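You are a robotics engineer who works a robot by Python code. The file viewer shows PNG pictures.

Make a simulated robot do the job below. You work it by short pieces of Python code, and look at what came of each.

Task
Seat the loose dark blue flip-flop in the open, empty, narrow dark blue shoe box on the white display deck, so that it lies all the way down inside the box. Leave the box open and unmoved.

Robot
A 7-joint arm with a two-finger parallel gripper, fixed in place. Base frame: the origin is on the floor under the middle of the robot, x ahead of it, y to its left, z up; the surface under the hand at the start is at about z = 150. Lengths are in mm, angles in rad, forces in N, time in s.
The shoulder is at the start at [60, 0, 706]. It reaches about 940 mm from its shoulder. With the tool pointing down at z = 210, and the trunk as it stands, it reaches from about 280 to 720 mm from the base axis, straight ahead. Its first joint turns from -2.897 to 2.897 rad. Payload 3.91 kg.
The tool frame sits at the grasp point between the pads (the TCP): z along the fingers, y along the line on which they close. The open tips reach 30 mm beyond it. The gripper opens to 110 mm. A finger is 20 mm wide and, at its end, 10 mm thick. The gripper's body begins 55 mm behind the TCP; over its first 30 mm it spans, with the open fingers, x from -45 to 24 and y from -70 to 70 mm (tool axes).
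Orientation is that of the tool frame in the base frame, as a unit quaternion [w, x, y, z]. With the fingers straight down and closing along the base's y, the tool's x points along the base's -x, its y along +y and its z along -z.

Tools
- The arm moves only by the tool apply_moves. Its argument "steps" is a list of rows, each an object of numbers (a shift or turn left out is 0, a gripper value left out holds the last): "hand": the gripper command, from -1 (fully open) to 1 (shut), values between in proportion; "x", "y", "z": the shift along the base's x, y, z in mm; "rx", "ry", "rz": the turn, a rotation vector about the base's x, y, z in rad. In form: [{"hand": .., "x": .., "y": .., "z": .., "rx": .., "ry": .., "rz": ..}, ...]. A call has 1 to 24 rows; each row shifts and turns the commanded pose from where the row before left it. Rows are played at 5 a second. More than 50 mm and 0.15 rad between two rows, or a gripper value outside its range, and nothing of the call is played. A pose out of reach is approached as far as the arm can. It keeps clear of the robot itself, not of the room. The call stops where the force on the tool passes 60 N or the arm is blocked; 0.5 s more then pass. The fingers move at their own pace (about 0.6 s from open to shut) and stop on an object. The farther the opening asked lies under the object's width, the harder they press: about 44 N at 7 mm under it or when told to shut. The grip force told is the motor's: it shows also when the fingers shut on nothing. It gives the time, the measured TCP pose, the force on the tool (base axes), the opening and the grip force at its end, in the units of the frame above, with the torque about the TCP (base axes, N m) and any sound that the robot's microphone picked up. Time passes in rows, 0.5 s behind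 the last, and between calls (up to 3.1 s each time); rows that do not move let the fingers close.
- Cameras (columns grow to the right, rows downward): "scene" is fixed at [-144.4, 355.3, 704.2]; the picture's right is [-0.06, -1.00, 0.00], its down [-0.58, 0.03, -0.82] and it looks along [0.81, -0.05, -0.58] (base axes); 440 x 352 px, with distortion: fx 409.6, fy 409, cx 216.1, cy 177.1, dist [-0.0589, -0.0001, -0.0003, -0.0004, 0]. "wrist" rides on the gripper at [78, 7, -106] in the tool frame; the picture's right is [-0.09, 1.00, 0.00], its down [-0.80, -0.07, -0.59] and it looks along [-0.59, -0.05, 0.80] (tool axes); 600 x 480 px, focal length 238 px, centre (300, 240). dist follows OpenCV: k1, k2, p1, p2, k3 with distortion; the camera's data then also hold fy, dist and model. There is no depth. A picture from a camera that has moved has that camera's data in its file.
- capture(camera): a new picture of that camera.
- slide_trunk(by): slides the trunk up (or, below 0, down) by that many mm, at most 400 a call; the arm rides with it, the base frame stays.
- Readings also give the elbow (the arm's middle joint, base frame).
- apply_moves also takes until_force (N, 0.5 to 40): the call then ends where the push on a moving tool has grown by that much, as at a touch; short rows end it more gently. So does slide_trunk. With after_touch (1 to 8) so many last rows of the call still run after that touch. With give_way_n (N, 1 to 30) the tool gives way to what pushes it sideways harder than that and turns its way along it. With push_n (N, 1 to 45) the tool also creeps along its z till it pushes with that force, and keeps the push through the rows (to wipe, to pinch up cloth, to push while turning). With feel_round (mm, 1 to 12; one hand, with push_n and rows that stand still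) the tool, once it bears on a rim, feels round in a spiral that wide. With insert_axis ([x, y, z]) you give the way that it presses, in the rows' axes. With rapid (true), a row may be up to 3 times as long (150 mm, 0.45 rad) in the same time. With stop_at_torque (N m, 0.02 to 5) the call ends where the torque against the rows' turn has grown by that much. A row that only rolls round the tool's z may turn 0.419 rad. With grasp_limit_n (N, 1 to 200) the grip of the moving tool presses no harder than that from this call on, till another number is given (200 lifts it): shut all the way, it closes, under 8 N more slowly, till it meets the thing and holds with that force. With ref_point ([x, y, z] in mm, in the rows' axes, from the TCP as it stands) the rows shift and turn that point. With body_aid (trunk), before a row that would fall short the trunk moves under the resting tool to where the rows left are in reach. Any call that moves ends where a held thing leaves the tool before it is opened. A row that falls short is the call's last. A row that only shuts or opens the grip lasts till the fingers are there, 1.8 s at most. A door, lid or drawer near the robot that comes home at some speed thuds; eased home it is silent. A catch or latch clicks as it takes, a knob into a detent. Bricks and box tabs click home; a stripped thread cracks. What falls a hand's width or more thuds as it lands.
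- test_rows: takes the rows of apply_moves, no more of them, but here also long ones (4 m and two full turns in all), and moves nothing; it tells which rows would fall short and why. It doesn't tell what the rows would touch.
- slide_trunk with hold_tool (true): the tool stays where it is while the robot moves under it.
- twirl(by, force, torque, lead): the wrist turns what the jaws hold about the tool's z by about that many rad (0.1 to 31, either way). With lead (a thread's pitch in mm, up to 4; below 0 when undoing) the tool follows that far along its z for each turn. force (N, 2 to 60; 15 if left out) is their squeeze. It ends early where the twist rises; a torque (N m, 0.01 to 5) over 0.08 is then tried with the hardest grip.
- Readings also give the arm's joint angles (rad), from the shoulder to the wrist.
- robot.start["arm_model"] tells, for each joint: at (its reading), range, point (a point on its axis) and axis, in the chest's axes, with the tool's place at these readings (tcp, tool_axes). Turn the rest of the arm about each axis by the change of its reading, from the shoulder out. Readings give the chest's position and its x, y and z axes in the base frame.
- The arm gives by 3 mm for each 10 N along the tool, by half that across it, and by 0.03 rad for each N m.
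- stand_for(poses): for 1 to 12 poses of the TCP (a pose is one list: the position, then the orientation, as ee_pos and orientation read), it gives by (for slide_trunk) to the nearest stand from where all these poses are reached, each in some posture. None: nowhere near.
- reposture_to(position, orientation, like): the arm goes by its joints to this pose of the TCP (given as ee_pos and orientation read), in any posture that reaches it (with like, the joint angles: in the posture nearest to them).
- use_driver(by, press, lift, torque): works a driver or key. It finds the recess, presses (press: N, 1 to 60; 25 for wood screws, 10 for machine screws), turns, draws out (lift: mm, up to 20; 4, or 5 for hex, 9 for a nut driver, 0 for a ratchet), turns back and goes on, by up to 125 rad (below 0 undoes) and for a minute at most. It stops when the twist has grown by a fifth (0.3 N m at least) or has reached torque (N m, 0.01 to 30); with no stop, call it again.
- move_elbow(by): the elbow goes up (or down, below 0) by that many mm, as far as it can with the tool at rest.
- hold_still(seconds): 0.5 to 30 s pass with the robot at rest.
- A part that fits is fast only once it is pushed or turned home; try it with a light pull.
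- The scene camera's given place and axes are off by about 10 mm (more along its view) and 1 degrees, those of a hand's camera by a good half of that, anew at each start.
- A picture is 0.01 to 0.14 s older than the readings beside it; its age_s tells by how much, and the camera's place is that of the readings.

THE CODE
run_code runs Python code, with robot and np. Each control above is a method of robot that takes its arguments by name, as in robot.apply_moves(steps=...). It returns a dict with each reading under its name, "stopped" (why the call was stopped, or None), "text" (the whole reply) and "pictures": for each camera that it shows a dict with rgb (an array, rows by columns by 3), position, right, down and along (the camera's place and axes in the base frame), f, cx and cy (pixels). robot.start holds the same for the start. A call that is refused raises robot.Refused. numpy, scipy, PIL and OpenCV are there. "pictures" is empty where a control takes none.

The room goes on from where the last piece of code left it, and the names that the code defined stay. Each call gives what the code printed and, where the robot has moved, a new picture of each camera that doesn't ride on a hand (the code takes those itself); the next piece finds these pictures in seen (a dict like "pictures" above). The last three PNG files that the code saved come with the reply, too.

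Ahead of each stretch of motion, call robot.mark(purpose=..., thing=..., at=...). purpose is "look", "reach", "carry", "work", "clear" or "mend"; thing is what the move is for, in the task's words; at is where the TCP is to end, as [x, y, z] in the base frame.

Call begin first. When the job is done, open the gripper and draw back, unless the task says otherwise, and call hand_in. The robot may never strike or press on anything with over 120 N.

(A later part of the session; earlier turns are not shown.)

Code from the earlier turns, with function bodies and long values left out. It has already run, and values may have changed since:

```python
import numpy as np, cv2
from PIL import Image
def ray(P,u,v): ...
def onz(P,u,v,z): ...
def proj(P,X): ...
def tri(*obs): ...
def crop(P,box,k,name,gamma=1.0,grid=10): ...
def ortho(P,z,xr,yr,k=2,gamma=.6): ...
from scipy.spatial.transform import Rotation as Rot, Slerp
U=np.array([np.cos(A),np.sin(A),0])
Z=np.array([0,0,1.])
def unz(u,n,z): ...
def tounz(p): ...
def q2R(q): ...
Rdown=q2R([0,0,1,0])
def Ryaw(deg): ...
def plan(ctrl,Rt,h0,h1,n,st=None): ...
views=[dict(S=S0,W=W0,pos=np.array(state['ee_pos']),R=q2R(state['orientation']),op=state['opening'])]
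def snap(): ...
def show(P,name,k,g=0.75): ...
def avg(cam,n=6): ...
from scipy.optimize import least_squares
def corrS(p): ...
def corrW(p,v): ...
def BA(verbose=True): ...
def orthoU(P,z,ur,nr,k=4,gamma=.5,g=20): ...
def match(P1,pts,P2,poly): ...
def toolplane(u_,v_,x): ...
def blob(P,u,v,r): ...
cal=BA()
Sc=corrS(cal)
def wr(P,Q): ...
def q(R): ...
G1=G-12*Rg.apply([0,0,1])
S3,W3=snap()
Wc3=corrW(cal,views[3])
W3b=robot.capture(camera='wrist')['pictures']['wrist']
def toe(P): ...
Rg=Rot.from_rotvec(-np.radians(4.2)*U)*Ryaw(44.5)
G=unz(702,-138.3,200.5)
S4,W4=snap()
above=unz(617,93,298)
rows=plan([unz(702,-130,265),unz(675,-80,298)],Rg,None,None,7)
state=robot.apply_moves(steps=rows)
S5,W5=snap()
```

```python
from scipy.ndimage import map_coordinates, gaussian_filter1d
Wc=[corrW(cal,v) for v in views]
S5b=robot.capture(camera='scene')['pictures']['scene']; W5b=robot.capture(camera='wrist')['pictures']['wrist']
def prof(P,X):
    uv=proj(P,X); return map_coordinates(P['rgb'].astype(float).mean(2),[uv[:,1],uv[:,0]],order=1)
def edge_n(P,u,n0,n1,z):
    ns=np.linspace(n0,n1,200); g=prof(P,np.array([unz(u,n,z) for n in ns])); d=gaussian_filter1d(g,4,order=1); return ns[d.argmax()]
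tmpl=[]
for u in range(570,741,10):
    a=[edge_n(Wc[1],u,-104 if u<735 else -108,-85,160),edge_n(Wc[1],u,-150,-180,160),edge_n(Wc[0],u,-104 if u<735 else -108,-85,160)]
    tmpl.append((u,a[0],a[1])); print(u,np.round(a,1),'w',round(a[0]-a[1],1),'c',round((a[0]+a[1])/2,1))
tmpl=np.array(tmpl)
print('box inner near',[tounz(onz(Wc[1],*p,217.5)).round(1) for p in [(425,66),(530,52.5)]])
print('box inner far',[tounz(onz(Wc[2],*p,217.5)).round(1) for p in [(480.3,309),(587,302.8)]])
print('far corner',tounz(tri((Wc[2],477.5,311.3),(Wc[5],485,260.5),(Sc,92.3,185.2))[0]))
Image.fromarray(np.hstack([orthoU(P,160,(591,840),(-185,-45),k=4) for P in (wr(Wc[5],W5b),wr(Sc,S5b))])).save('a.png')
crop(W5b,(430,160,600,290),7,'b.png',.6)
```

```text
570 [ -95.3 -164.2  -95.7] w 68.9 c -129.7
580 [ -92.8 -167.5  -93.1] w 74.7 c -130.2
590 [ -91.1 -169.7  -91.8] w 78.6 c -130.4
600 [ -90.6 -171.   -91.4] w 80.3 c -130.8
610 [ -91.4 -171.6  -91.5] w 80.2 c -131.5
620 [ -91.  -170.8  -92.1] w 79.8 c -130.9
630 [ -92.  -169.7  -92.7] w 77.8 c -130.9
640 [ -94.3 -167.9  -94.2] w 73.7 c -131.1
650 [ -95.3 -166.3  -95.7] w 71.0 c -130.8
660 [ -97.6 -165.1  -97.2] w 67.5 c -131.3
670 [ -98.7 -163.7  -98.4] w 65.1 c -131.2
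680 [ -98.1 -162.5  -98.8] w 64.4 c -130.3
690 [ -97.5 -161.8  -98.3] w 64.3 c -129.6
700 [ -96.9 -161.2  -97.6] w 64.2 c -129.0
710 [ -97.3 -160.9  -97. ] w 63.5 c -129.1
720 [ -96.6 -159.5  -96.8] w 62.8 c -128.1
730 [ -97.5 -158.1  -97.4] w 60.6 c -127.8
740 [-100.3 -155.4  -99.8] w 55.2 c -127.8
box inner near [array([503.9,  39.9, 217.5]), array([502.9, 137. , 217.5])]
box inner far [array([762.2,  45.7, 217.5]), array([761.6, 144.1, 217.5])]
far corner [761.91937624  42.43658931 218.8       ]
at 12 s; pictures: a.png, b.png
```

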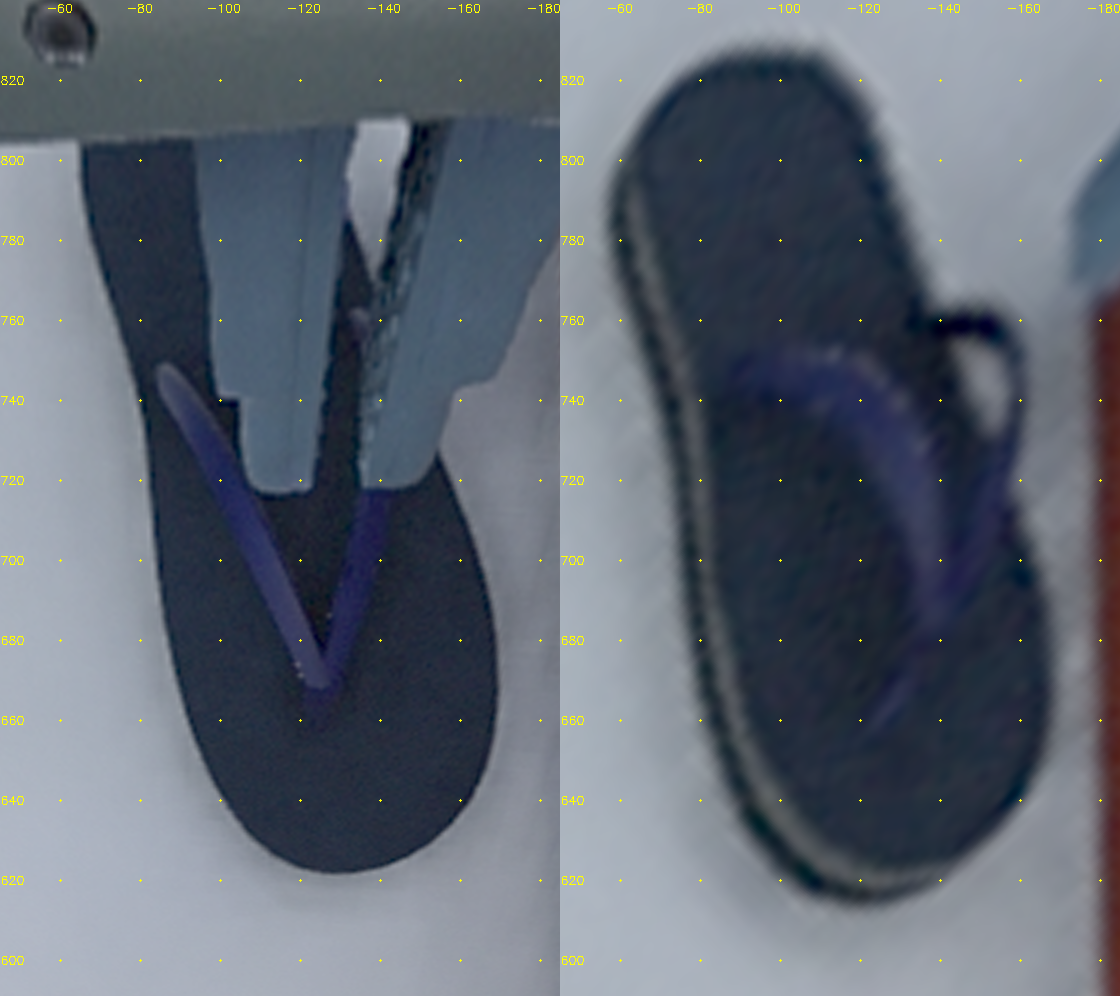

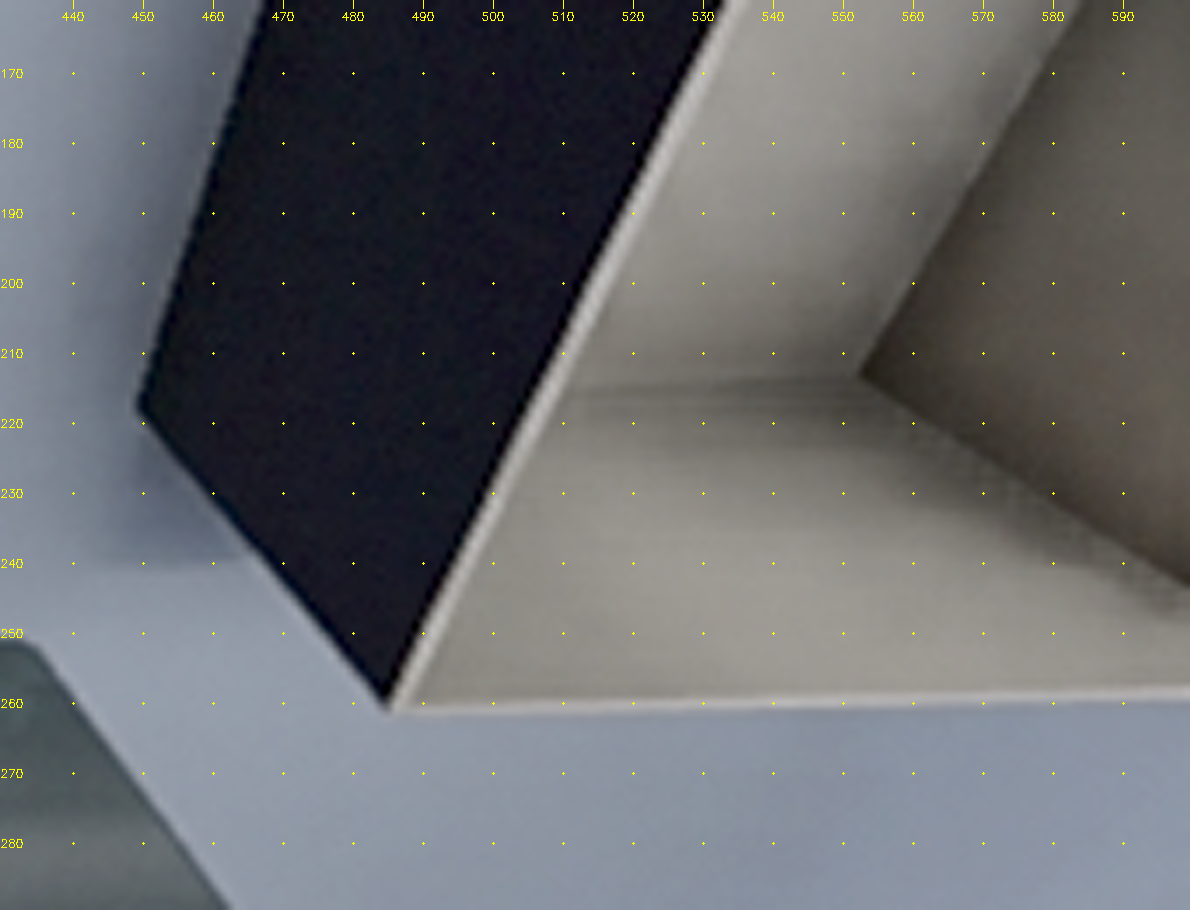

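```python
P5=wr(Wc[5],W5b); P5o=Wc[5]
obsL=[(u,edge_n(P5,u,n-8,n+8,160)) for u,n in [(650,-95),(660,-91),(670,-88),(680,-86),(690,-85),(700,-84),(710,-83),(720,-82),(730,-81),(740,-80),(750,-78),(760,-75),(770,-72),(780,-68),(790,-66),(800,-65)]]
obsR=[(u,edge_n(P5,u,n+6,n-6,160)) for u,n in [(650,-166),(660,-168),(670,-169),(680,-168),(690,-166),(700,-164),(710,-161),(718,-158)]]+[(u,edge_n(P5o,u,n+5,n-5,160)) for u,n in [(785,-132),(795,-128),(803,-125)]]
def fres(p):
    th=np.radians(p[2]); c,s=np.cos(th),np.sin(th); r=[]
    for obs,j in((obsL,1),(obsR,2)):
        for u,n in obs:
            du,dn=u-p[0],n-p[1]; uo=682+c*du+s*dn; no=-130.2-s*du+c*dn
            r.append(no-np.interp(uo,tmpl[:,0],tmpl[:,j])+p[3]*(1 if j==1 else -1))
    du,dn=623-p[0],-138-p[1]; r.append(2*(682+c*du+s*dn-544.5))
    return np.array(r)
f=least_squares(fres,[757,-108,14,0],loss='soft_l1'); print(f.x,f.fun.round(1))
wu,wn,dth=f.x[:3]
def Rtool(yaw,pitch): return Rot.from_rotvec([0,0,np.radians(yaw)])*Rot.from_rotvec([0,-np.radians(pitch),0])*Rdown
Rg2=Rtool(44+dth+3,12); print(tounz(Rg2.apply([0,0,1])))
G2=unz(wu,wn,150.4)-30*Rg2.apply([0,0,1]); print(G2,tounz(G2))
pre=G2+70*Z
rows=plan([pre+[-15,-10,12],pre],Rg2,0.9,-0.5,7)
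print(robot.test_rows(steps=rows)['text'])
print(robot.stand_for(poses=[list(map(float,list(G2)+q(Rg2)))])['text'])
wr_=G2-205*Rg2.apply([0,0,1]); print([round(np.linalg.norm(wr_-[59,0,706-d])) for d in (0,60,70)])
v=views[4]; print(np.linalg.norm(v['pos']-205*v['R'].apply([0,0,1])-[59,0,706]))
```

```text
[ 7.57202711e+02 -1.08185448e+02  1.39718603e+01 -4.16849118e-01] [ 0.3 -0.  -0.1  0.3 -0.4 -0.5  0.  -0.   0.4  0.1 -0.5 -0.5  0.2  0.5
 -0.1  0.2  3.3 -0.4 -0.4 -0.2  0.  -0.1 -0.3  0.2  0.4 -0.  -0.3  0.1]
[ 0.19885677  0.06068984 -0.9781476 ]
[616.81136718 442.72127905 179.74442802] [ 751.23700799 -110.00614273  179.74442802]
every row is in reach
by: None
[748, 724, 720]
731.0812069631205
at 12 s; pictures: scene
```

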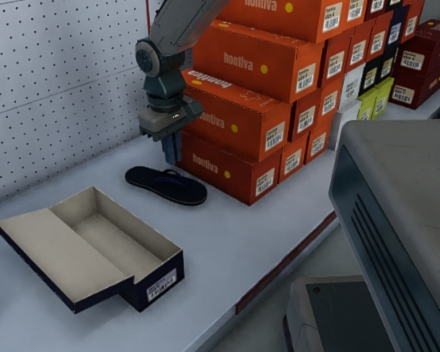

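```python
robot.mark(purpose='mend',thing='dark blue flip-flop',at=G2.round(1).tolist())
rows=plan([pre+[-15,-10,12],pre],Rg2,0.5,-0.5,7)
state=robot.apply_moves(steps=rows); print(state['stopped'],state['opening'],np.array(state['ee_pos'])-pre)
S6,W6=snap(); Wc6=corrW(cal,views[-1])
Image.fromarray(np.hstack([orthoU(P,160,(591,840),(-185,-35),k=4) for P in (Wc6,wr(Sc,S6))])).save('a.png')
show(W6,'b.png',2,.6)
R=q2R(state['orientation'])
print([tounz(np.array(state['ee_pos'])+R.apply([0,s*state['opening']/2,30])).round(1) for s in(1,-1)])
```

```text
None 82.2 [-0.01136718  0.57872095  1.15557198]
[array([745.7, -68.5, 221.5]), array([ 769.6, -147.1,  221.6])]
at 14 s; pictures: scene, a.png, b.png
```

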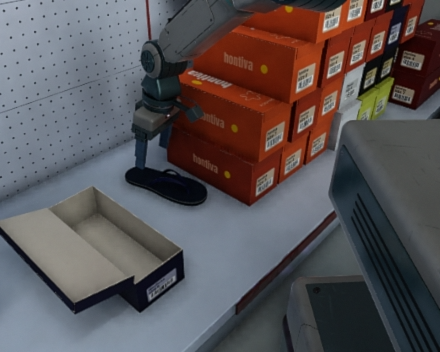

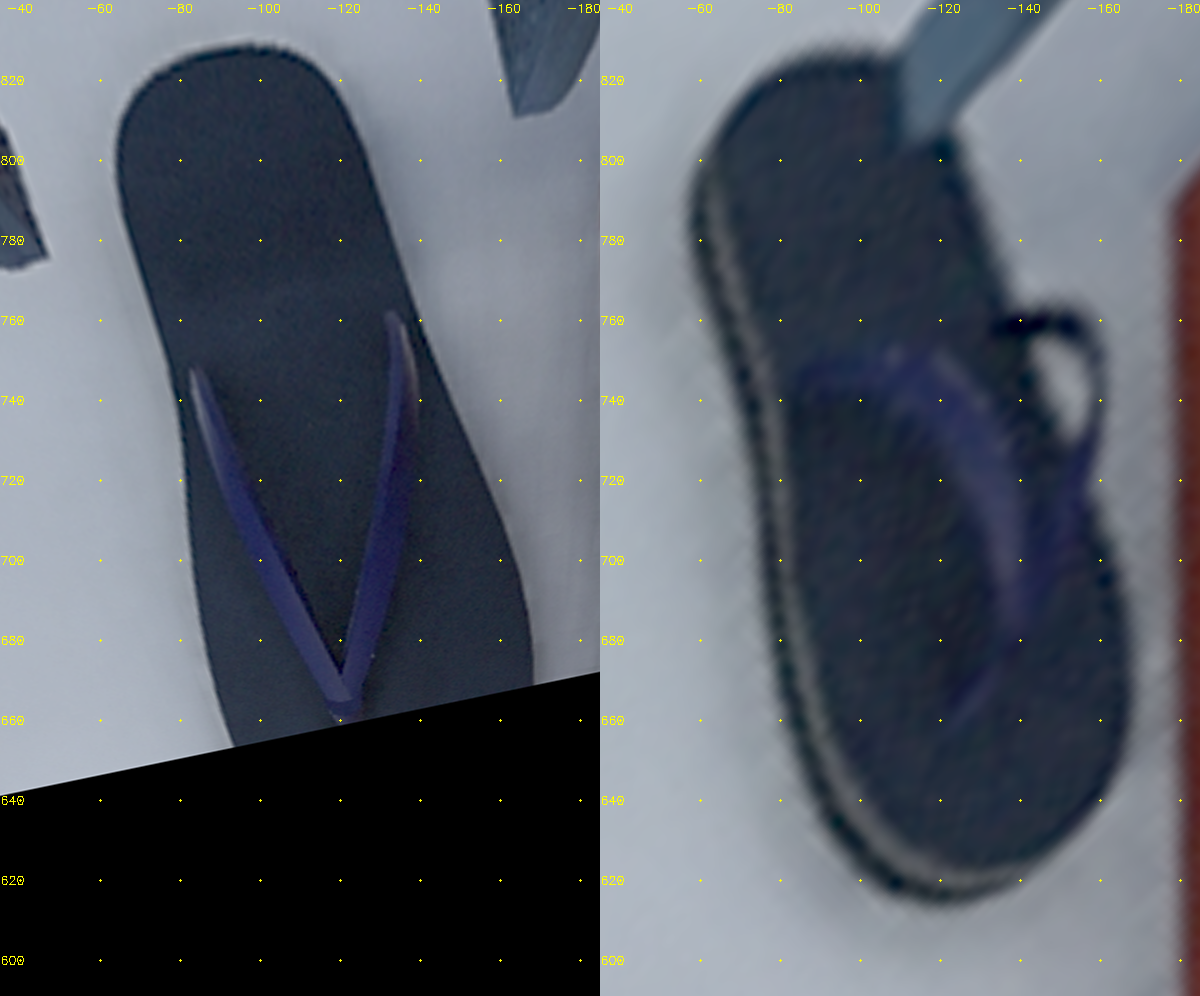

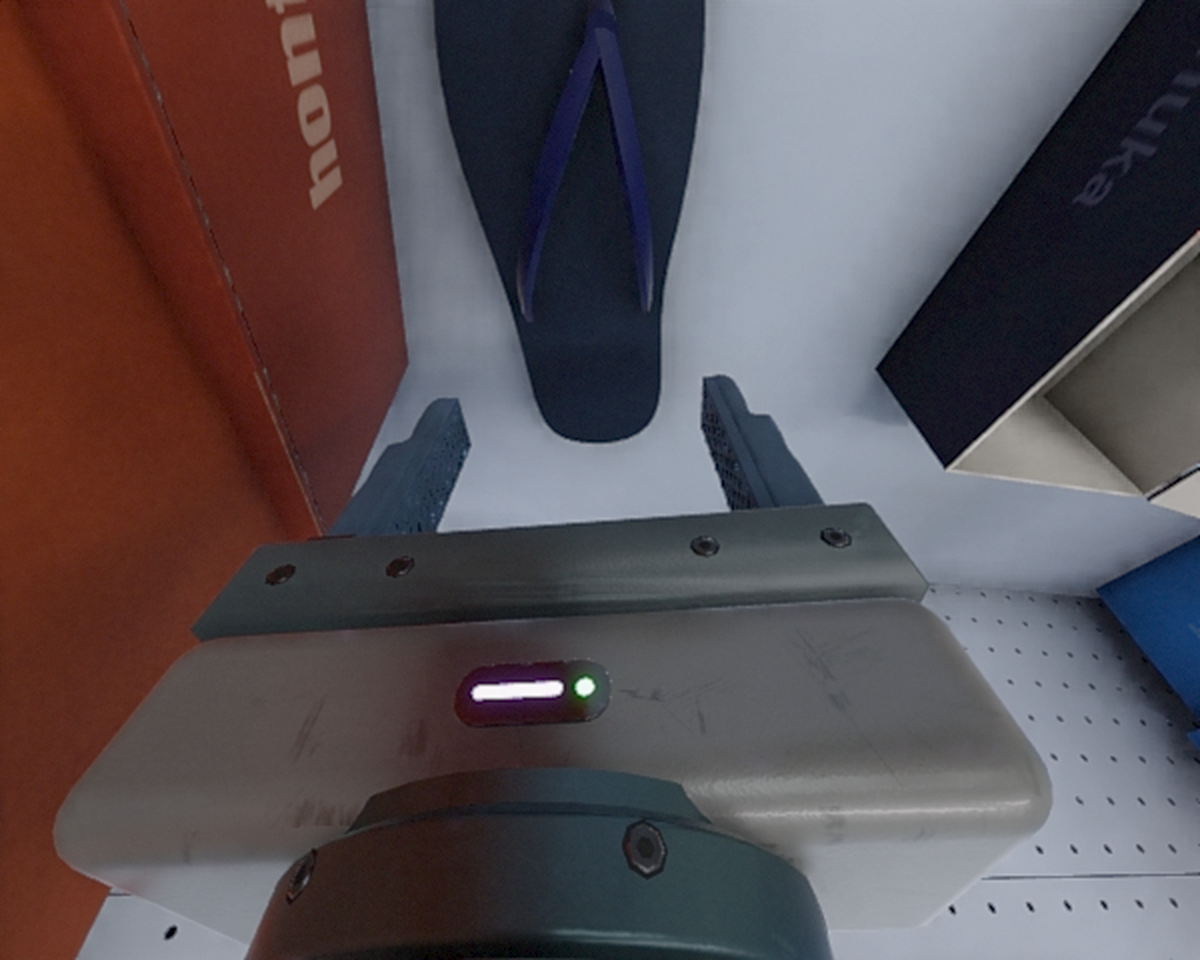

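```python
print('deck pts',tri((Wc[5],448.8,218.3),(Wc6,438,184.7),(Wc[2],442.7,260.7)),tri((Wc6,204.3,181),(Sc,167,160.7)))
dz=-(state['ee_pos'][2]-G2[2]-9)
state=robot.slide_trunk(by=float(dz)); print(state['stopped'],state['wrist_force'],np.array(state['ee_pos'])-G2)
a=np.radians(61); G2b=G2+3*np.array([np.cos(a),np.sin(a),0])
rows=plan([G2b],Rg2,None,None,3)
assert not state['stopped'] and 'every row' in robot.test_rows(steps=rows)['text']
state=robot.apply_moves(steps=rows,until_force=4); print(state['stopped'],state['wrist_force'],np.array(state['ee_pos'])-G2b)
if not state['stopped']:
    state=robot.apply_moves(steps=[dict(hand=1)],grasp_limit_n=35); print(state['text'],tounz(state['ee_pos']))
S7,W7=snap(); crop(S7,(100,80,240,225),7,'a.png',.6,0)
crop(W7,(160,0,440,290),3.5,'b.png',.5,20)
```

```text
deck pts (array([518. , 561.1, 147.2]), [0.8, 1.4, 1.3]) (array([707.9, 422. , 148.9]), [0.3, 0.3])
None [0.5, -0.7, -0.4] [ 0.28863282 -0.52127905 10.35557198]
stopped in row 3: the force on the tool changed by as much as was asked; the commanded pose now lies on the row's line, as far along as the tool got [-0.5, -0.6, 1.0] [ 0.33420396 -0.34513817  2.05557198]
at 16 s; pictures: scene, a.png, b.png
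```

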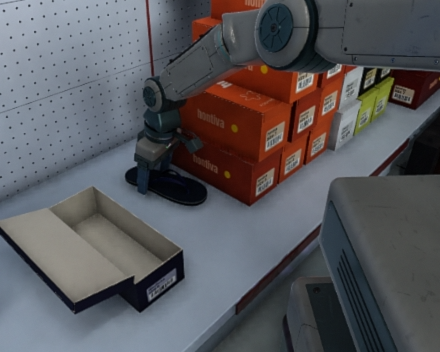

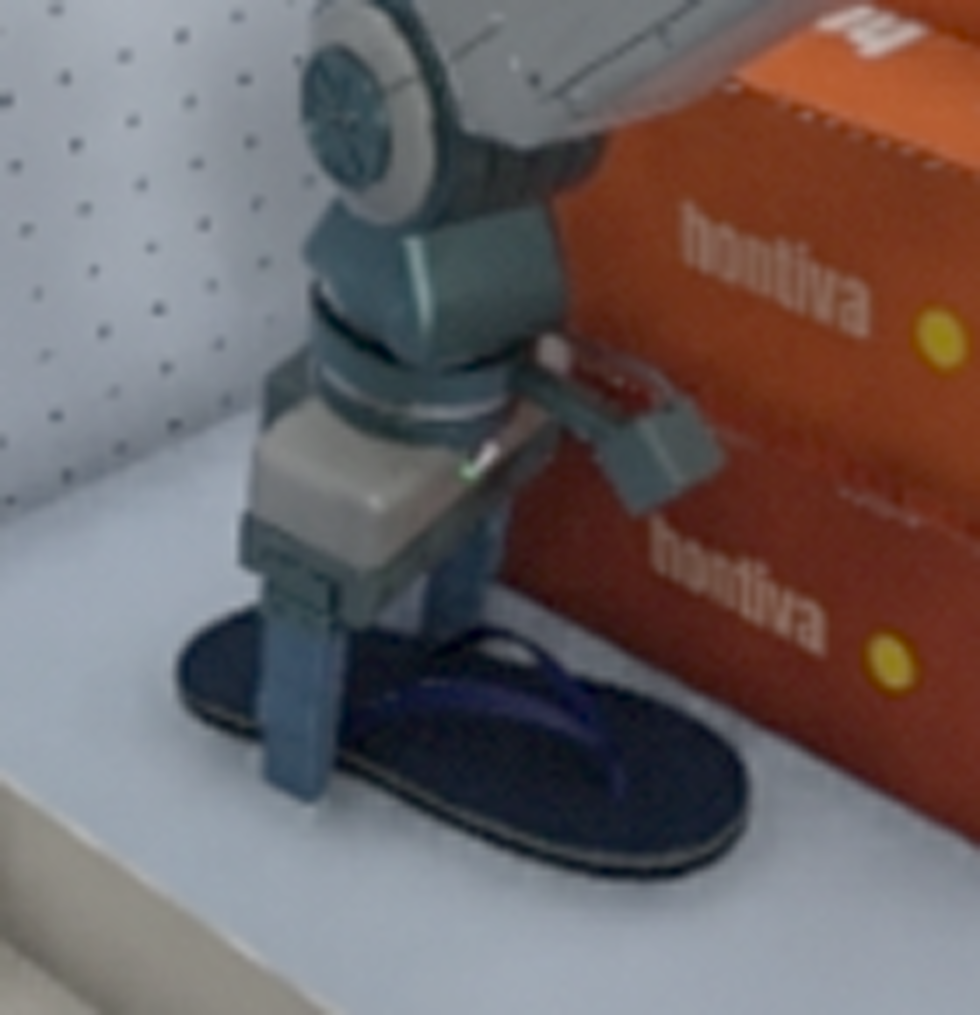

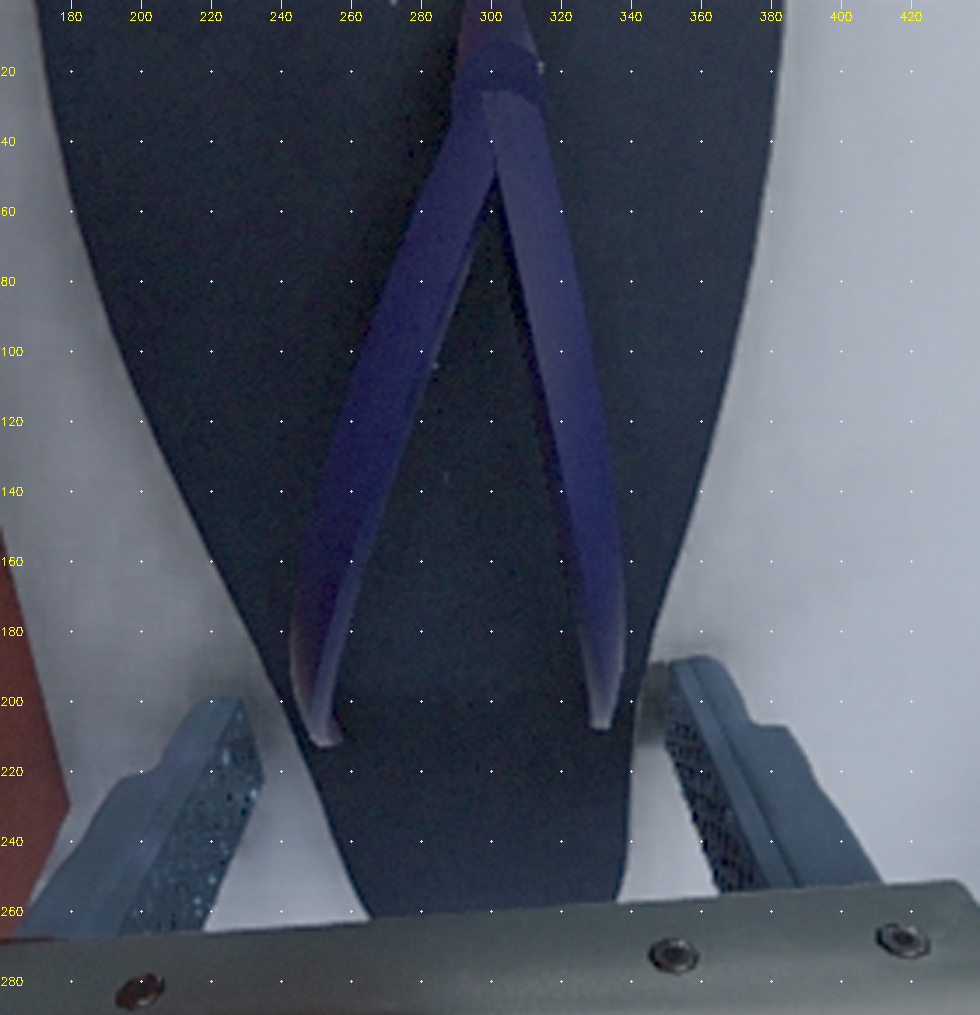

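```python
state=robot.apply_moves(steps=[dict(z=0.8),dict(hand=1)],grasp_limit_n=35); print(state['text'],tounz(state['ee_pos']))
S8,W8=snap(); crop(S8,(100,80,240,225),7,'a.png',.6,0)
crop(W8,(160,0,440,290),3.5,'b.png',.5,20)
vg=views[-1]
```

```text
time_s: 17.4
ee_pos: [618.5, 445.2, 183.2]
orientation: [0.091, -0.505, 0.857, 0.053]
wrist_force: [0.0, -0.6, 1.0]
moment: [-0.06, -0.04, 0.03]
opening: 63.4
grip_force: 35.4
joint angles: [-0.579, 1.684, 0.253, 0.553, -0.218, 0.728, -0.387]
elbow: [366.0, 212.0, 565.0]
joints allow a turn about the tool's z of: [3.665, -2.793]
trunk travel left (down, up): [-89.0, 521.0]
chest position: [-0.7, 0.0, 644.0]
chest axes: [[1.0, 0.0, 0.0], [0.0, 1.0, -0.0002], [0.0, 0.0002, 1.0]] [ 754.17357304 -109.39612302  183.2       ]
at 17 s; pictures: scene, a.png, b.png
```

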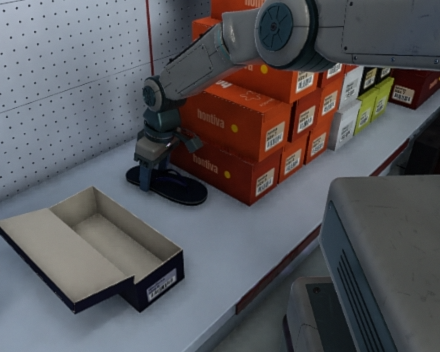

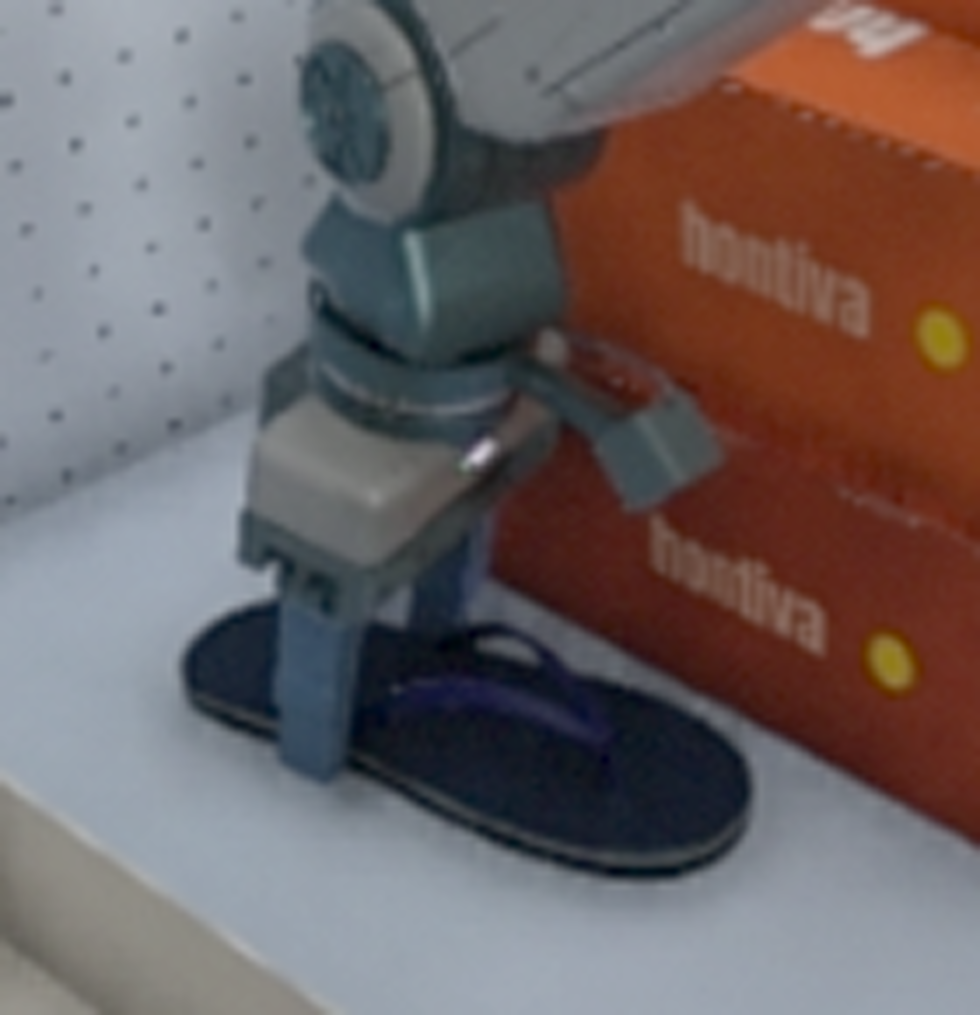

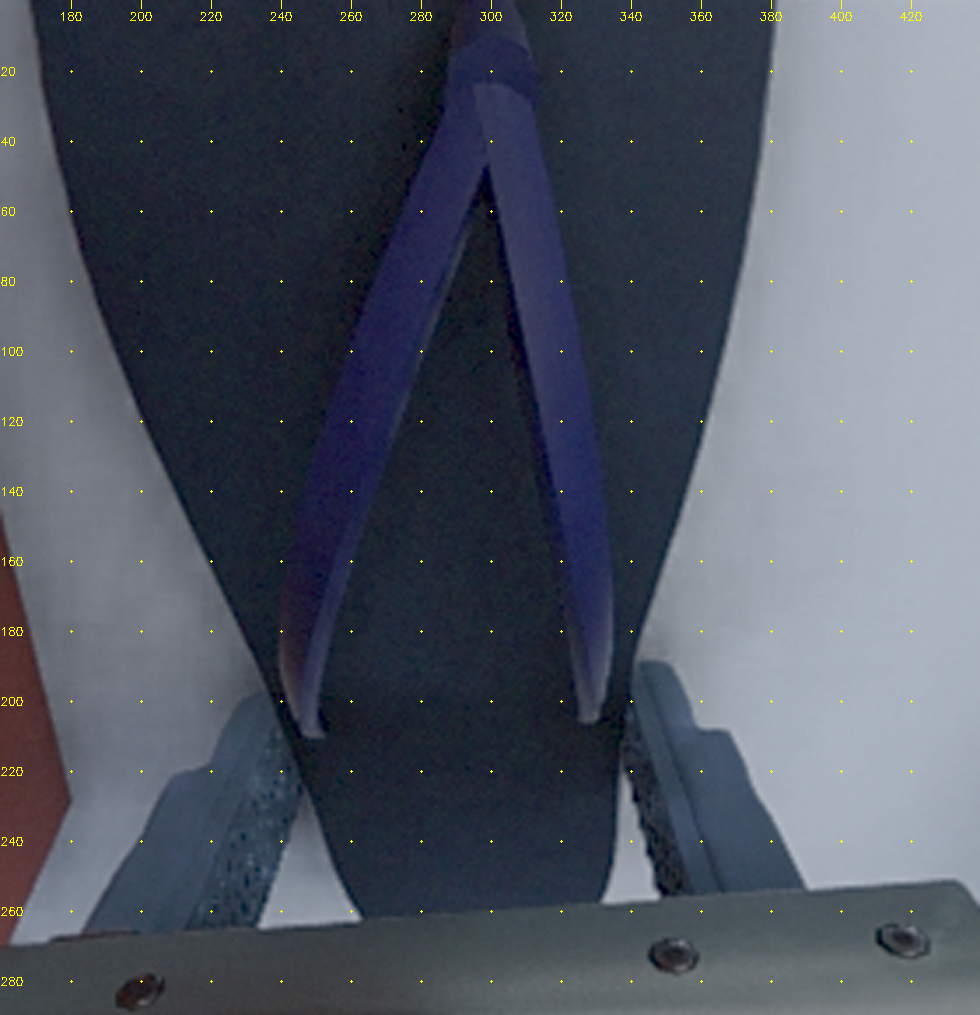

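```python
above=unz(662,91.5,275)
robot.mark(purpose='carry',thing='dark blue flip-flop',at=above.round(1).tolist())
rows=plan([unz(748,-108,255),unz(722,-62,282)],Rtool(56,12),None,None,9)
assert 'every row' in robot.test_rows(steps=rows)['text']
state=robot.apply_moves(steps=rows); print(state['text'],tounz(state['ee_pos']))
S9,W9=snap(); crop(S9,(0,30,280,330),4,'a.png',.6,0)
crop(W9,(160,0,440,290),3.5,'b.png',.5,20); show(W9,'c.png',2,.6)
```

```text
time_s: 19.8
ee_pos: [561.9, 457.7, 279.8]
orientation: [0.093, -0.466, 0.879, 0.049]
wrist_force: [-0.2, 0.2, -0.1]
moment: [-0.02, 0.01, 0.01]
opening: 63.4
grip_force: 35.4
joint angles: [-0.632, 1.292, 0.173, 1.124, -0.201, 0.536, -0.15]
elbow: [359.7, 224.7, 713.5]
joints allow a turn about the tool's z of: [3.84, -3.316]
trunk travel left (down, up): [-89.0, 521.0]
chest position: [-0.6, 0.1, 644.0]
chest axes: [[1.0, 0.0, -0.0001], [0.0, 1.0, -0.0003], [0.0001, 0.0003, 1.0]] [722.14216997 -61.08671175 279.8       ]
at 20 s; pictures: scene, a.png, b.png, c.png
```

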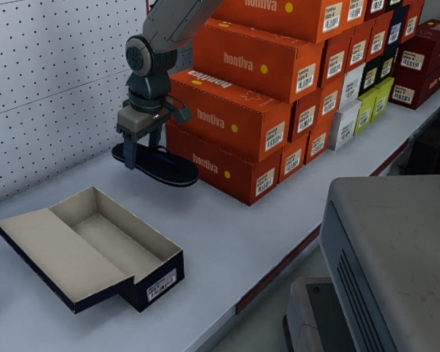

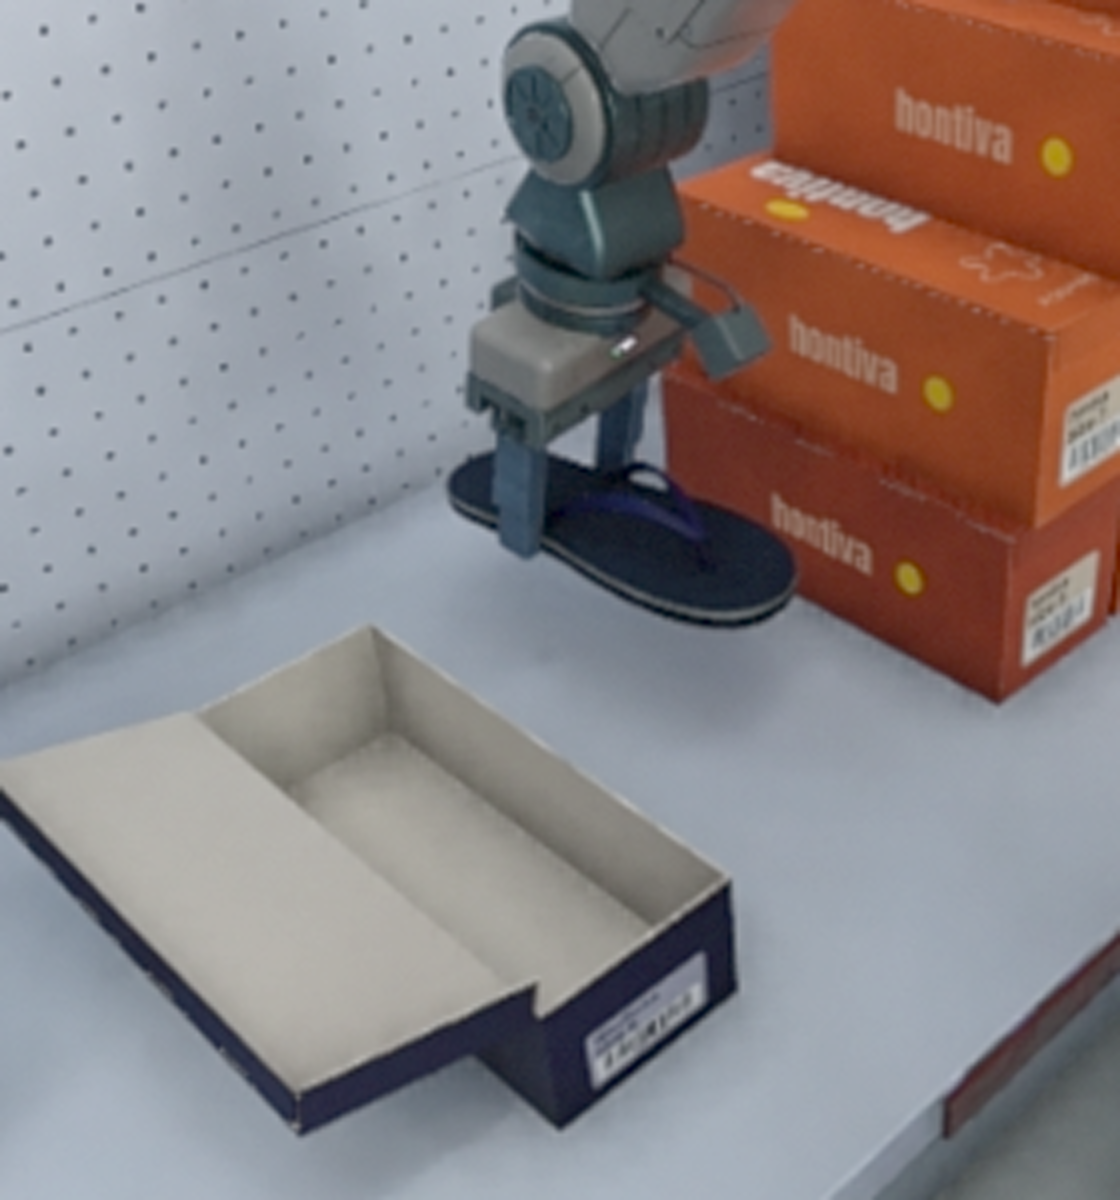

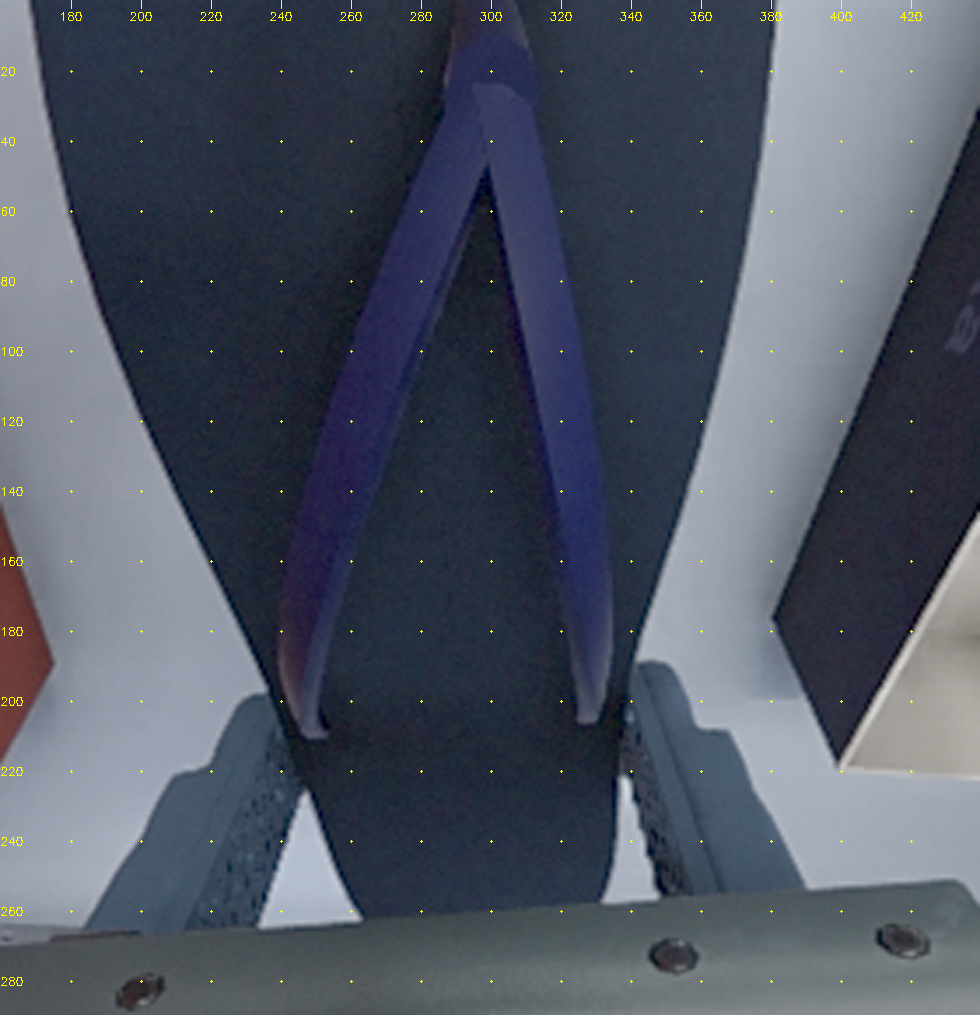

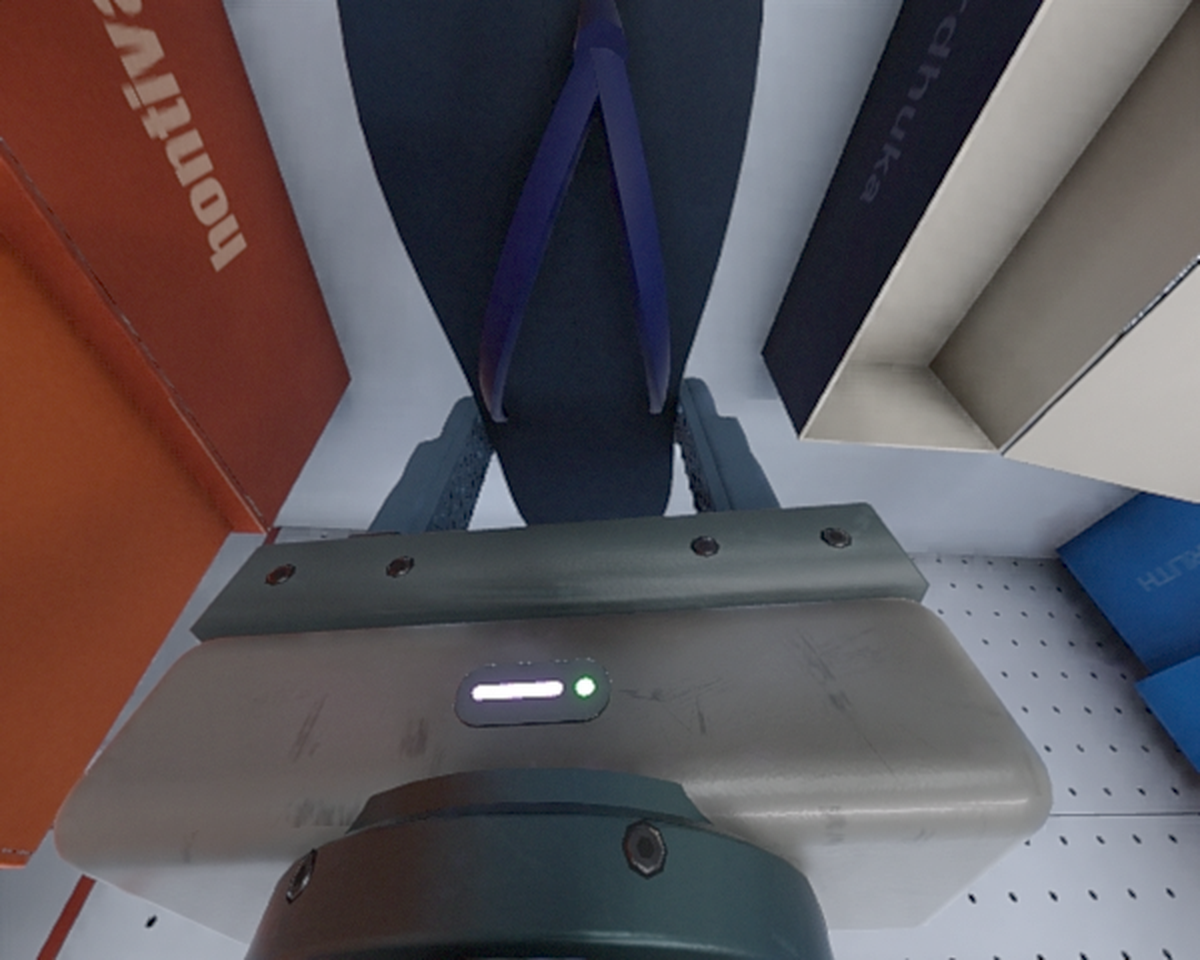

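```python
above=unz(662,91.3,264); Rb=Rtool(45.4,12)
robot.mark(purpose='carry',thing='dark blue flip-flop',at=above.round(1).tolist())
rows=plan([unz(690,20,292),unz(662,91,292),above],Rb,None,None,11)
assert 'every row' in robot.test_rows(steps=rows)['text']
state=robot.apply_moves(steps=rows); print(state['text'],tounz(state['ee_pos']))
S10,W10=snap(); crop(S10,(0,60,220,330),4,'a.png',.6,0)
show(W10,'b.png',2,.6)
Wc10=corrW(cal,views[-1])
Image.fromarray(np.hstack([orthoU(Wc10,z,(560,780),(25,160),k=4.5,gamma=.7,g=10) for z in (219.5,state['ee_pos'][2]-21)])).save('c.png')
```

```text
time_s: 22.5
ee_pos: [414.2, 524.0, 264.4]
orientation: [0.097, -0.386, 0.916, 0.041]
wrist_force: [-0.3, -0.4, -1.2]
moment: [0.01, -0.03, 0.02]
opening: 63.4
grip_force: 35.6
joint angles: [-0.993, 1.22, -0.003, 1.351, -0.105, 0.365, 0.288]
elbow: [260.8, 306.9, 737.2]
joints allow a turn about the tool's z of: [3.491, -4.014]
trunk travel left (down, up): [-89.0, 521.0]
chest position: [-0.7, 0.1, 644.0]
chest axes: [[1.0, -0.0001, -0.0001], [0.0001, 1.0, -0.0003], [0.0001, 0.0003, 1.0]] [661.95153142  89.20655833 264.4       ]
at 22 s; pictures: scene, a.png, b.png, c.png
```

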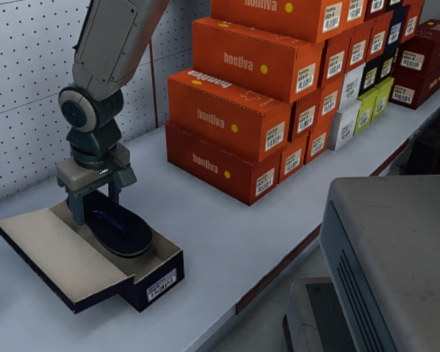

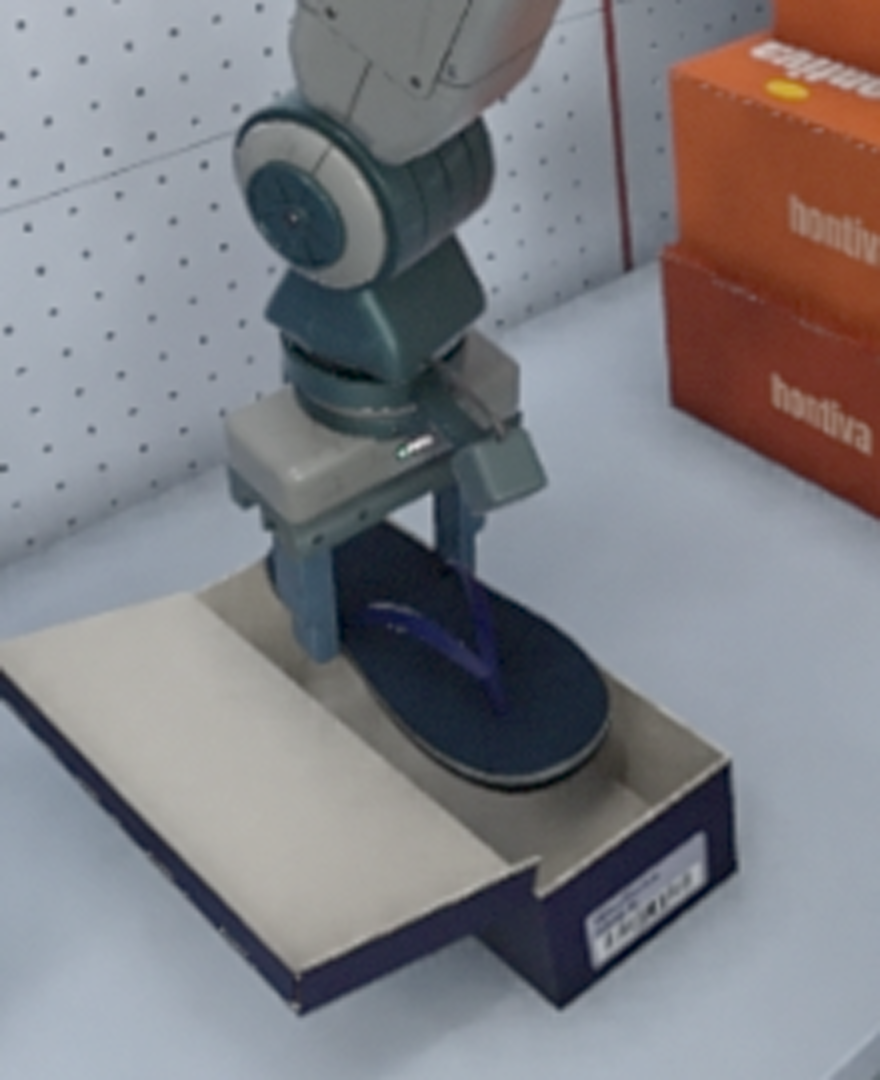

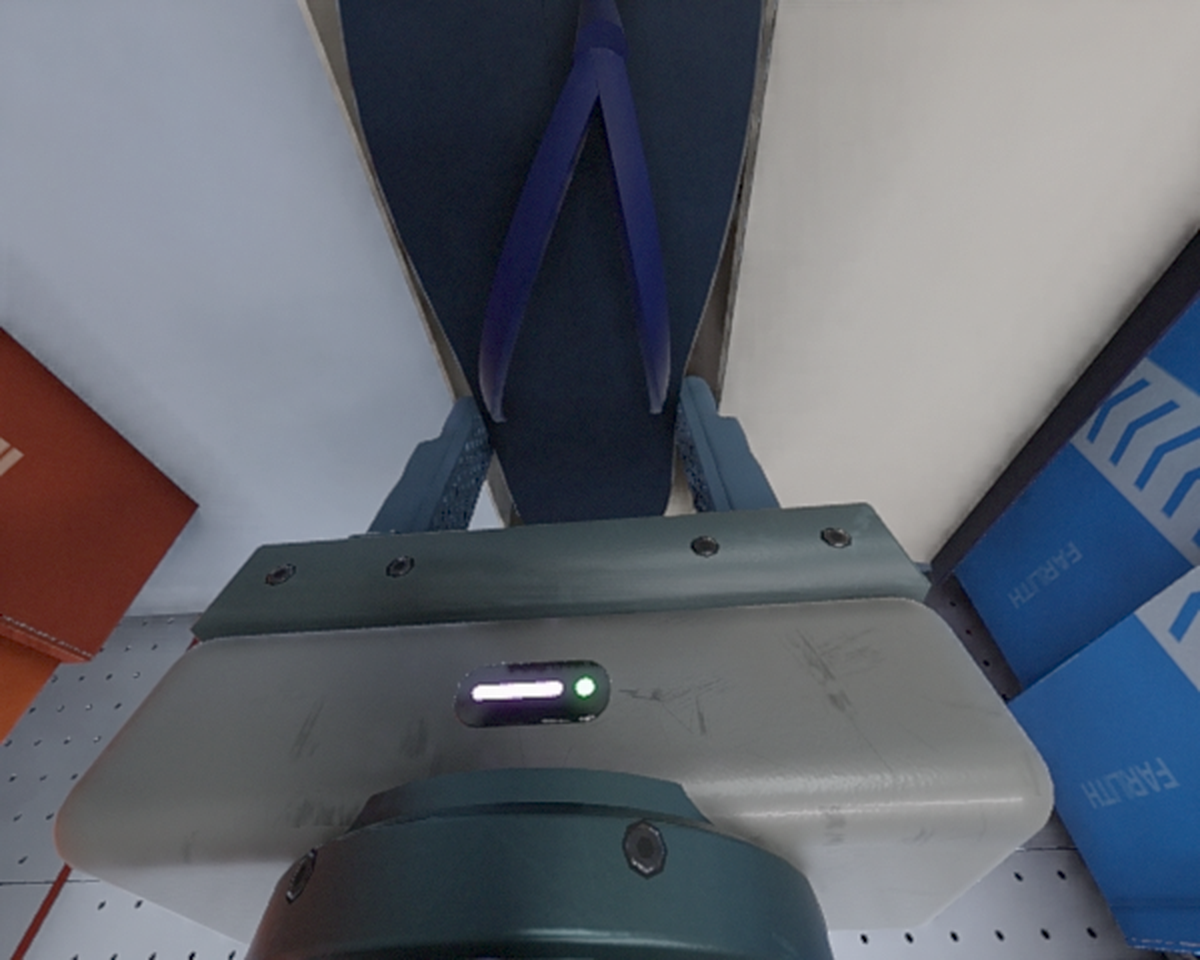

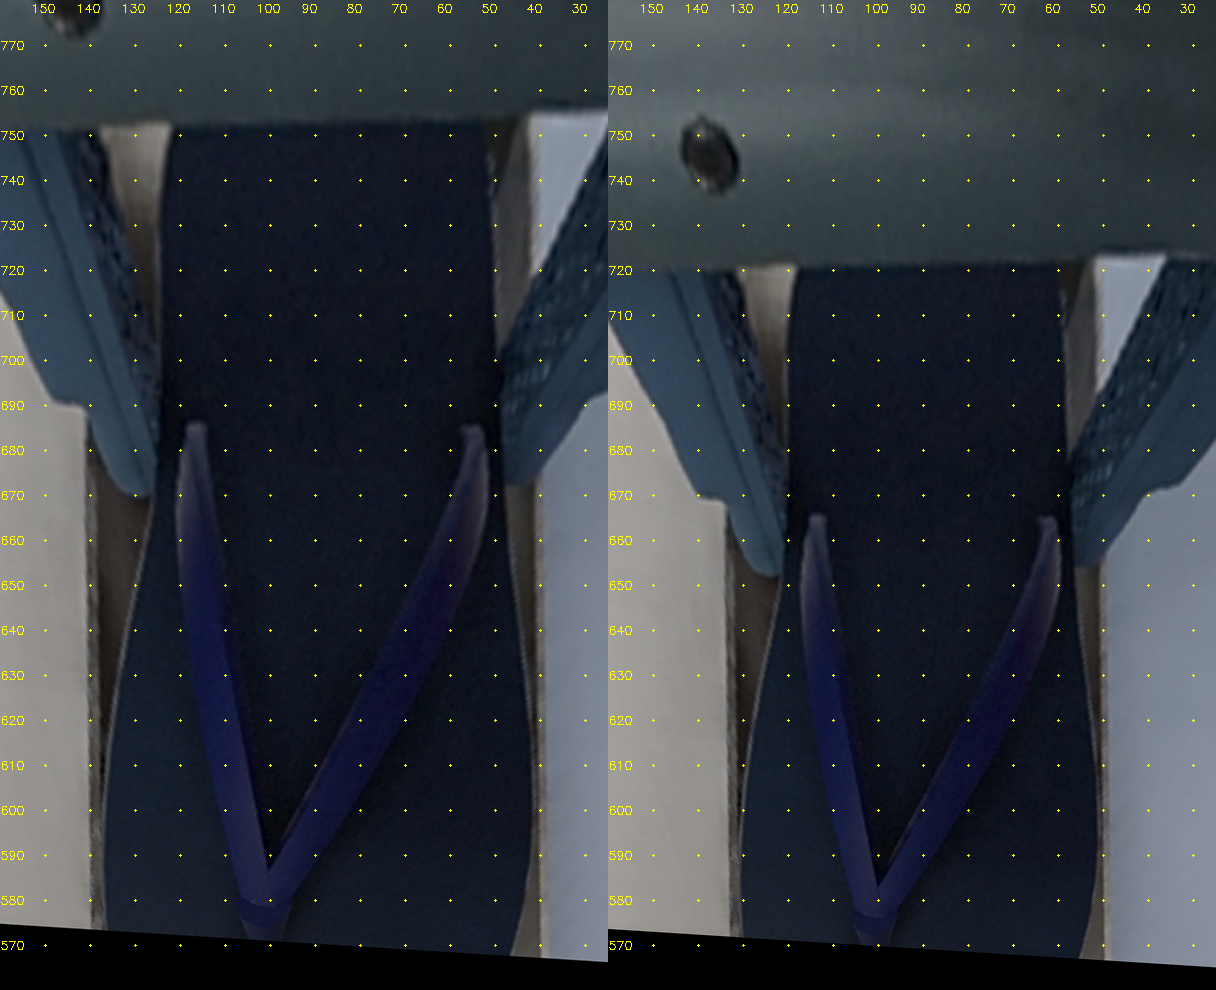

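```python
print(tounz(q2R(state['orientation']).apply([[0,0,1],[0,1,0]])))
seat=unz(662,90.7,185)
robot.mark(purpose='carry',thing='dark blue flip-flop',at=seat.round(1).tolist())
rows=plan([unz(662,90.7,250),unz(662,90.7,228)],q2R(state['orientation']),None,None,5)
state=robot.apply_moves(steps=rows,until_force=4); print(state['text'],tounz(state['ee_pos']))
print(tounz(q2R(state['orientation']).apply([[0,0,1],[0,1,0]])))
S11,W11=snap(); crop(S11,(20,150,200,320),6,'a.png',.6,0)
crop(W11,(150,140,430,280),5,'b.png',.6,10)
Wc11=corrW(cal,views[-1])
Image.fromarray(np.hstack([orthoU(Wc11,z,(560,740),(25,160),k=4.5,gamma=.6,g=10) for z in (219.5,state['ee_pos'][2]-2)])).save('c.png')
```

```text
[[ 2.09436690e-01  6.44738022e-03 -9.77800953e-01]
 [-2.97054195e-02  9.99558671e-01  2.28195792e-04]]
time_s: 24.4
ee_pos: [413.7, 525.7, 226.9]
orientation: [0.097, -0.386, 0.916, 0.041]
wrist_force: [-1.3, 0.4, -0.9]
moment: [0.02, -0.04, -0.01]
opening: 63.4
grip_force: 35.2
joint angles: [-0.998, 1.306, -0.007, 1.29, -0.103, 0.34, 0.293]
elbow: [264.8, 317.6, 710.4]
joints allow a turn about the tool's z of: [3.491, -4.014]
trunk travel left (down, up): [-89.0, 521.0]
chest position: [-0.7, 0.1, 644.0]
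chest axes: [[1.0, 0.0, -0.0001], [0.0, 1.0, -0.0003], [0.0001, 0.0003, 1.0]] [662.77278075  90.77676518 226.9       ]
[[ 2.09436690e-01  6.44738022e-03 -9.77800953e-01]
 [-2.97054195e-02  9.99558671e-01  2.28195792e-04]]
at 24 s; pictures: scene, a.png, b.png, c.png
```

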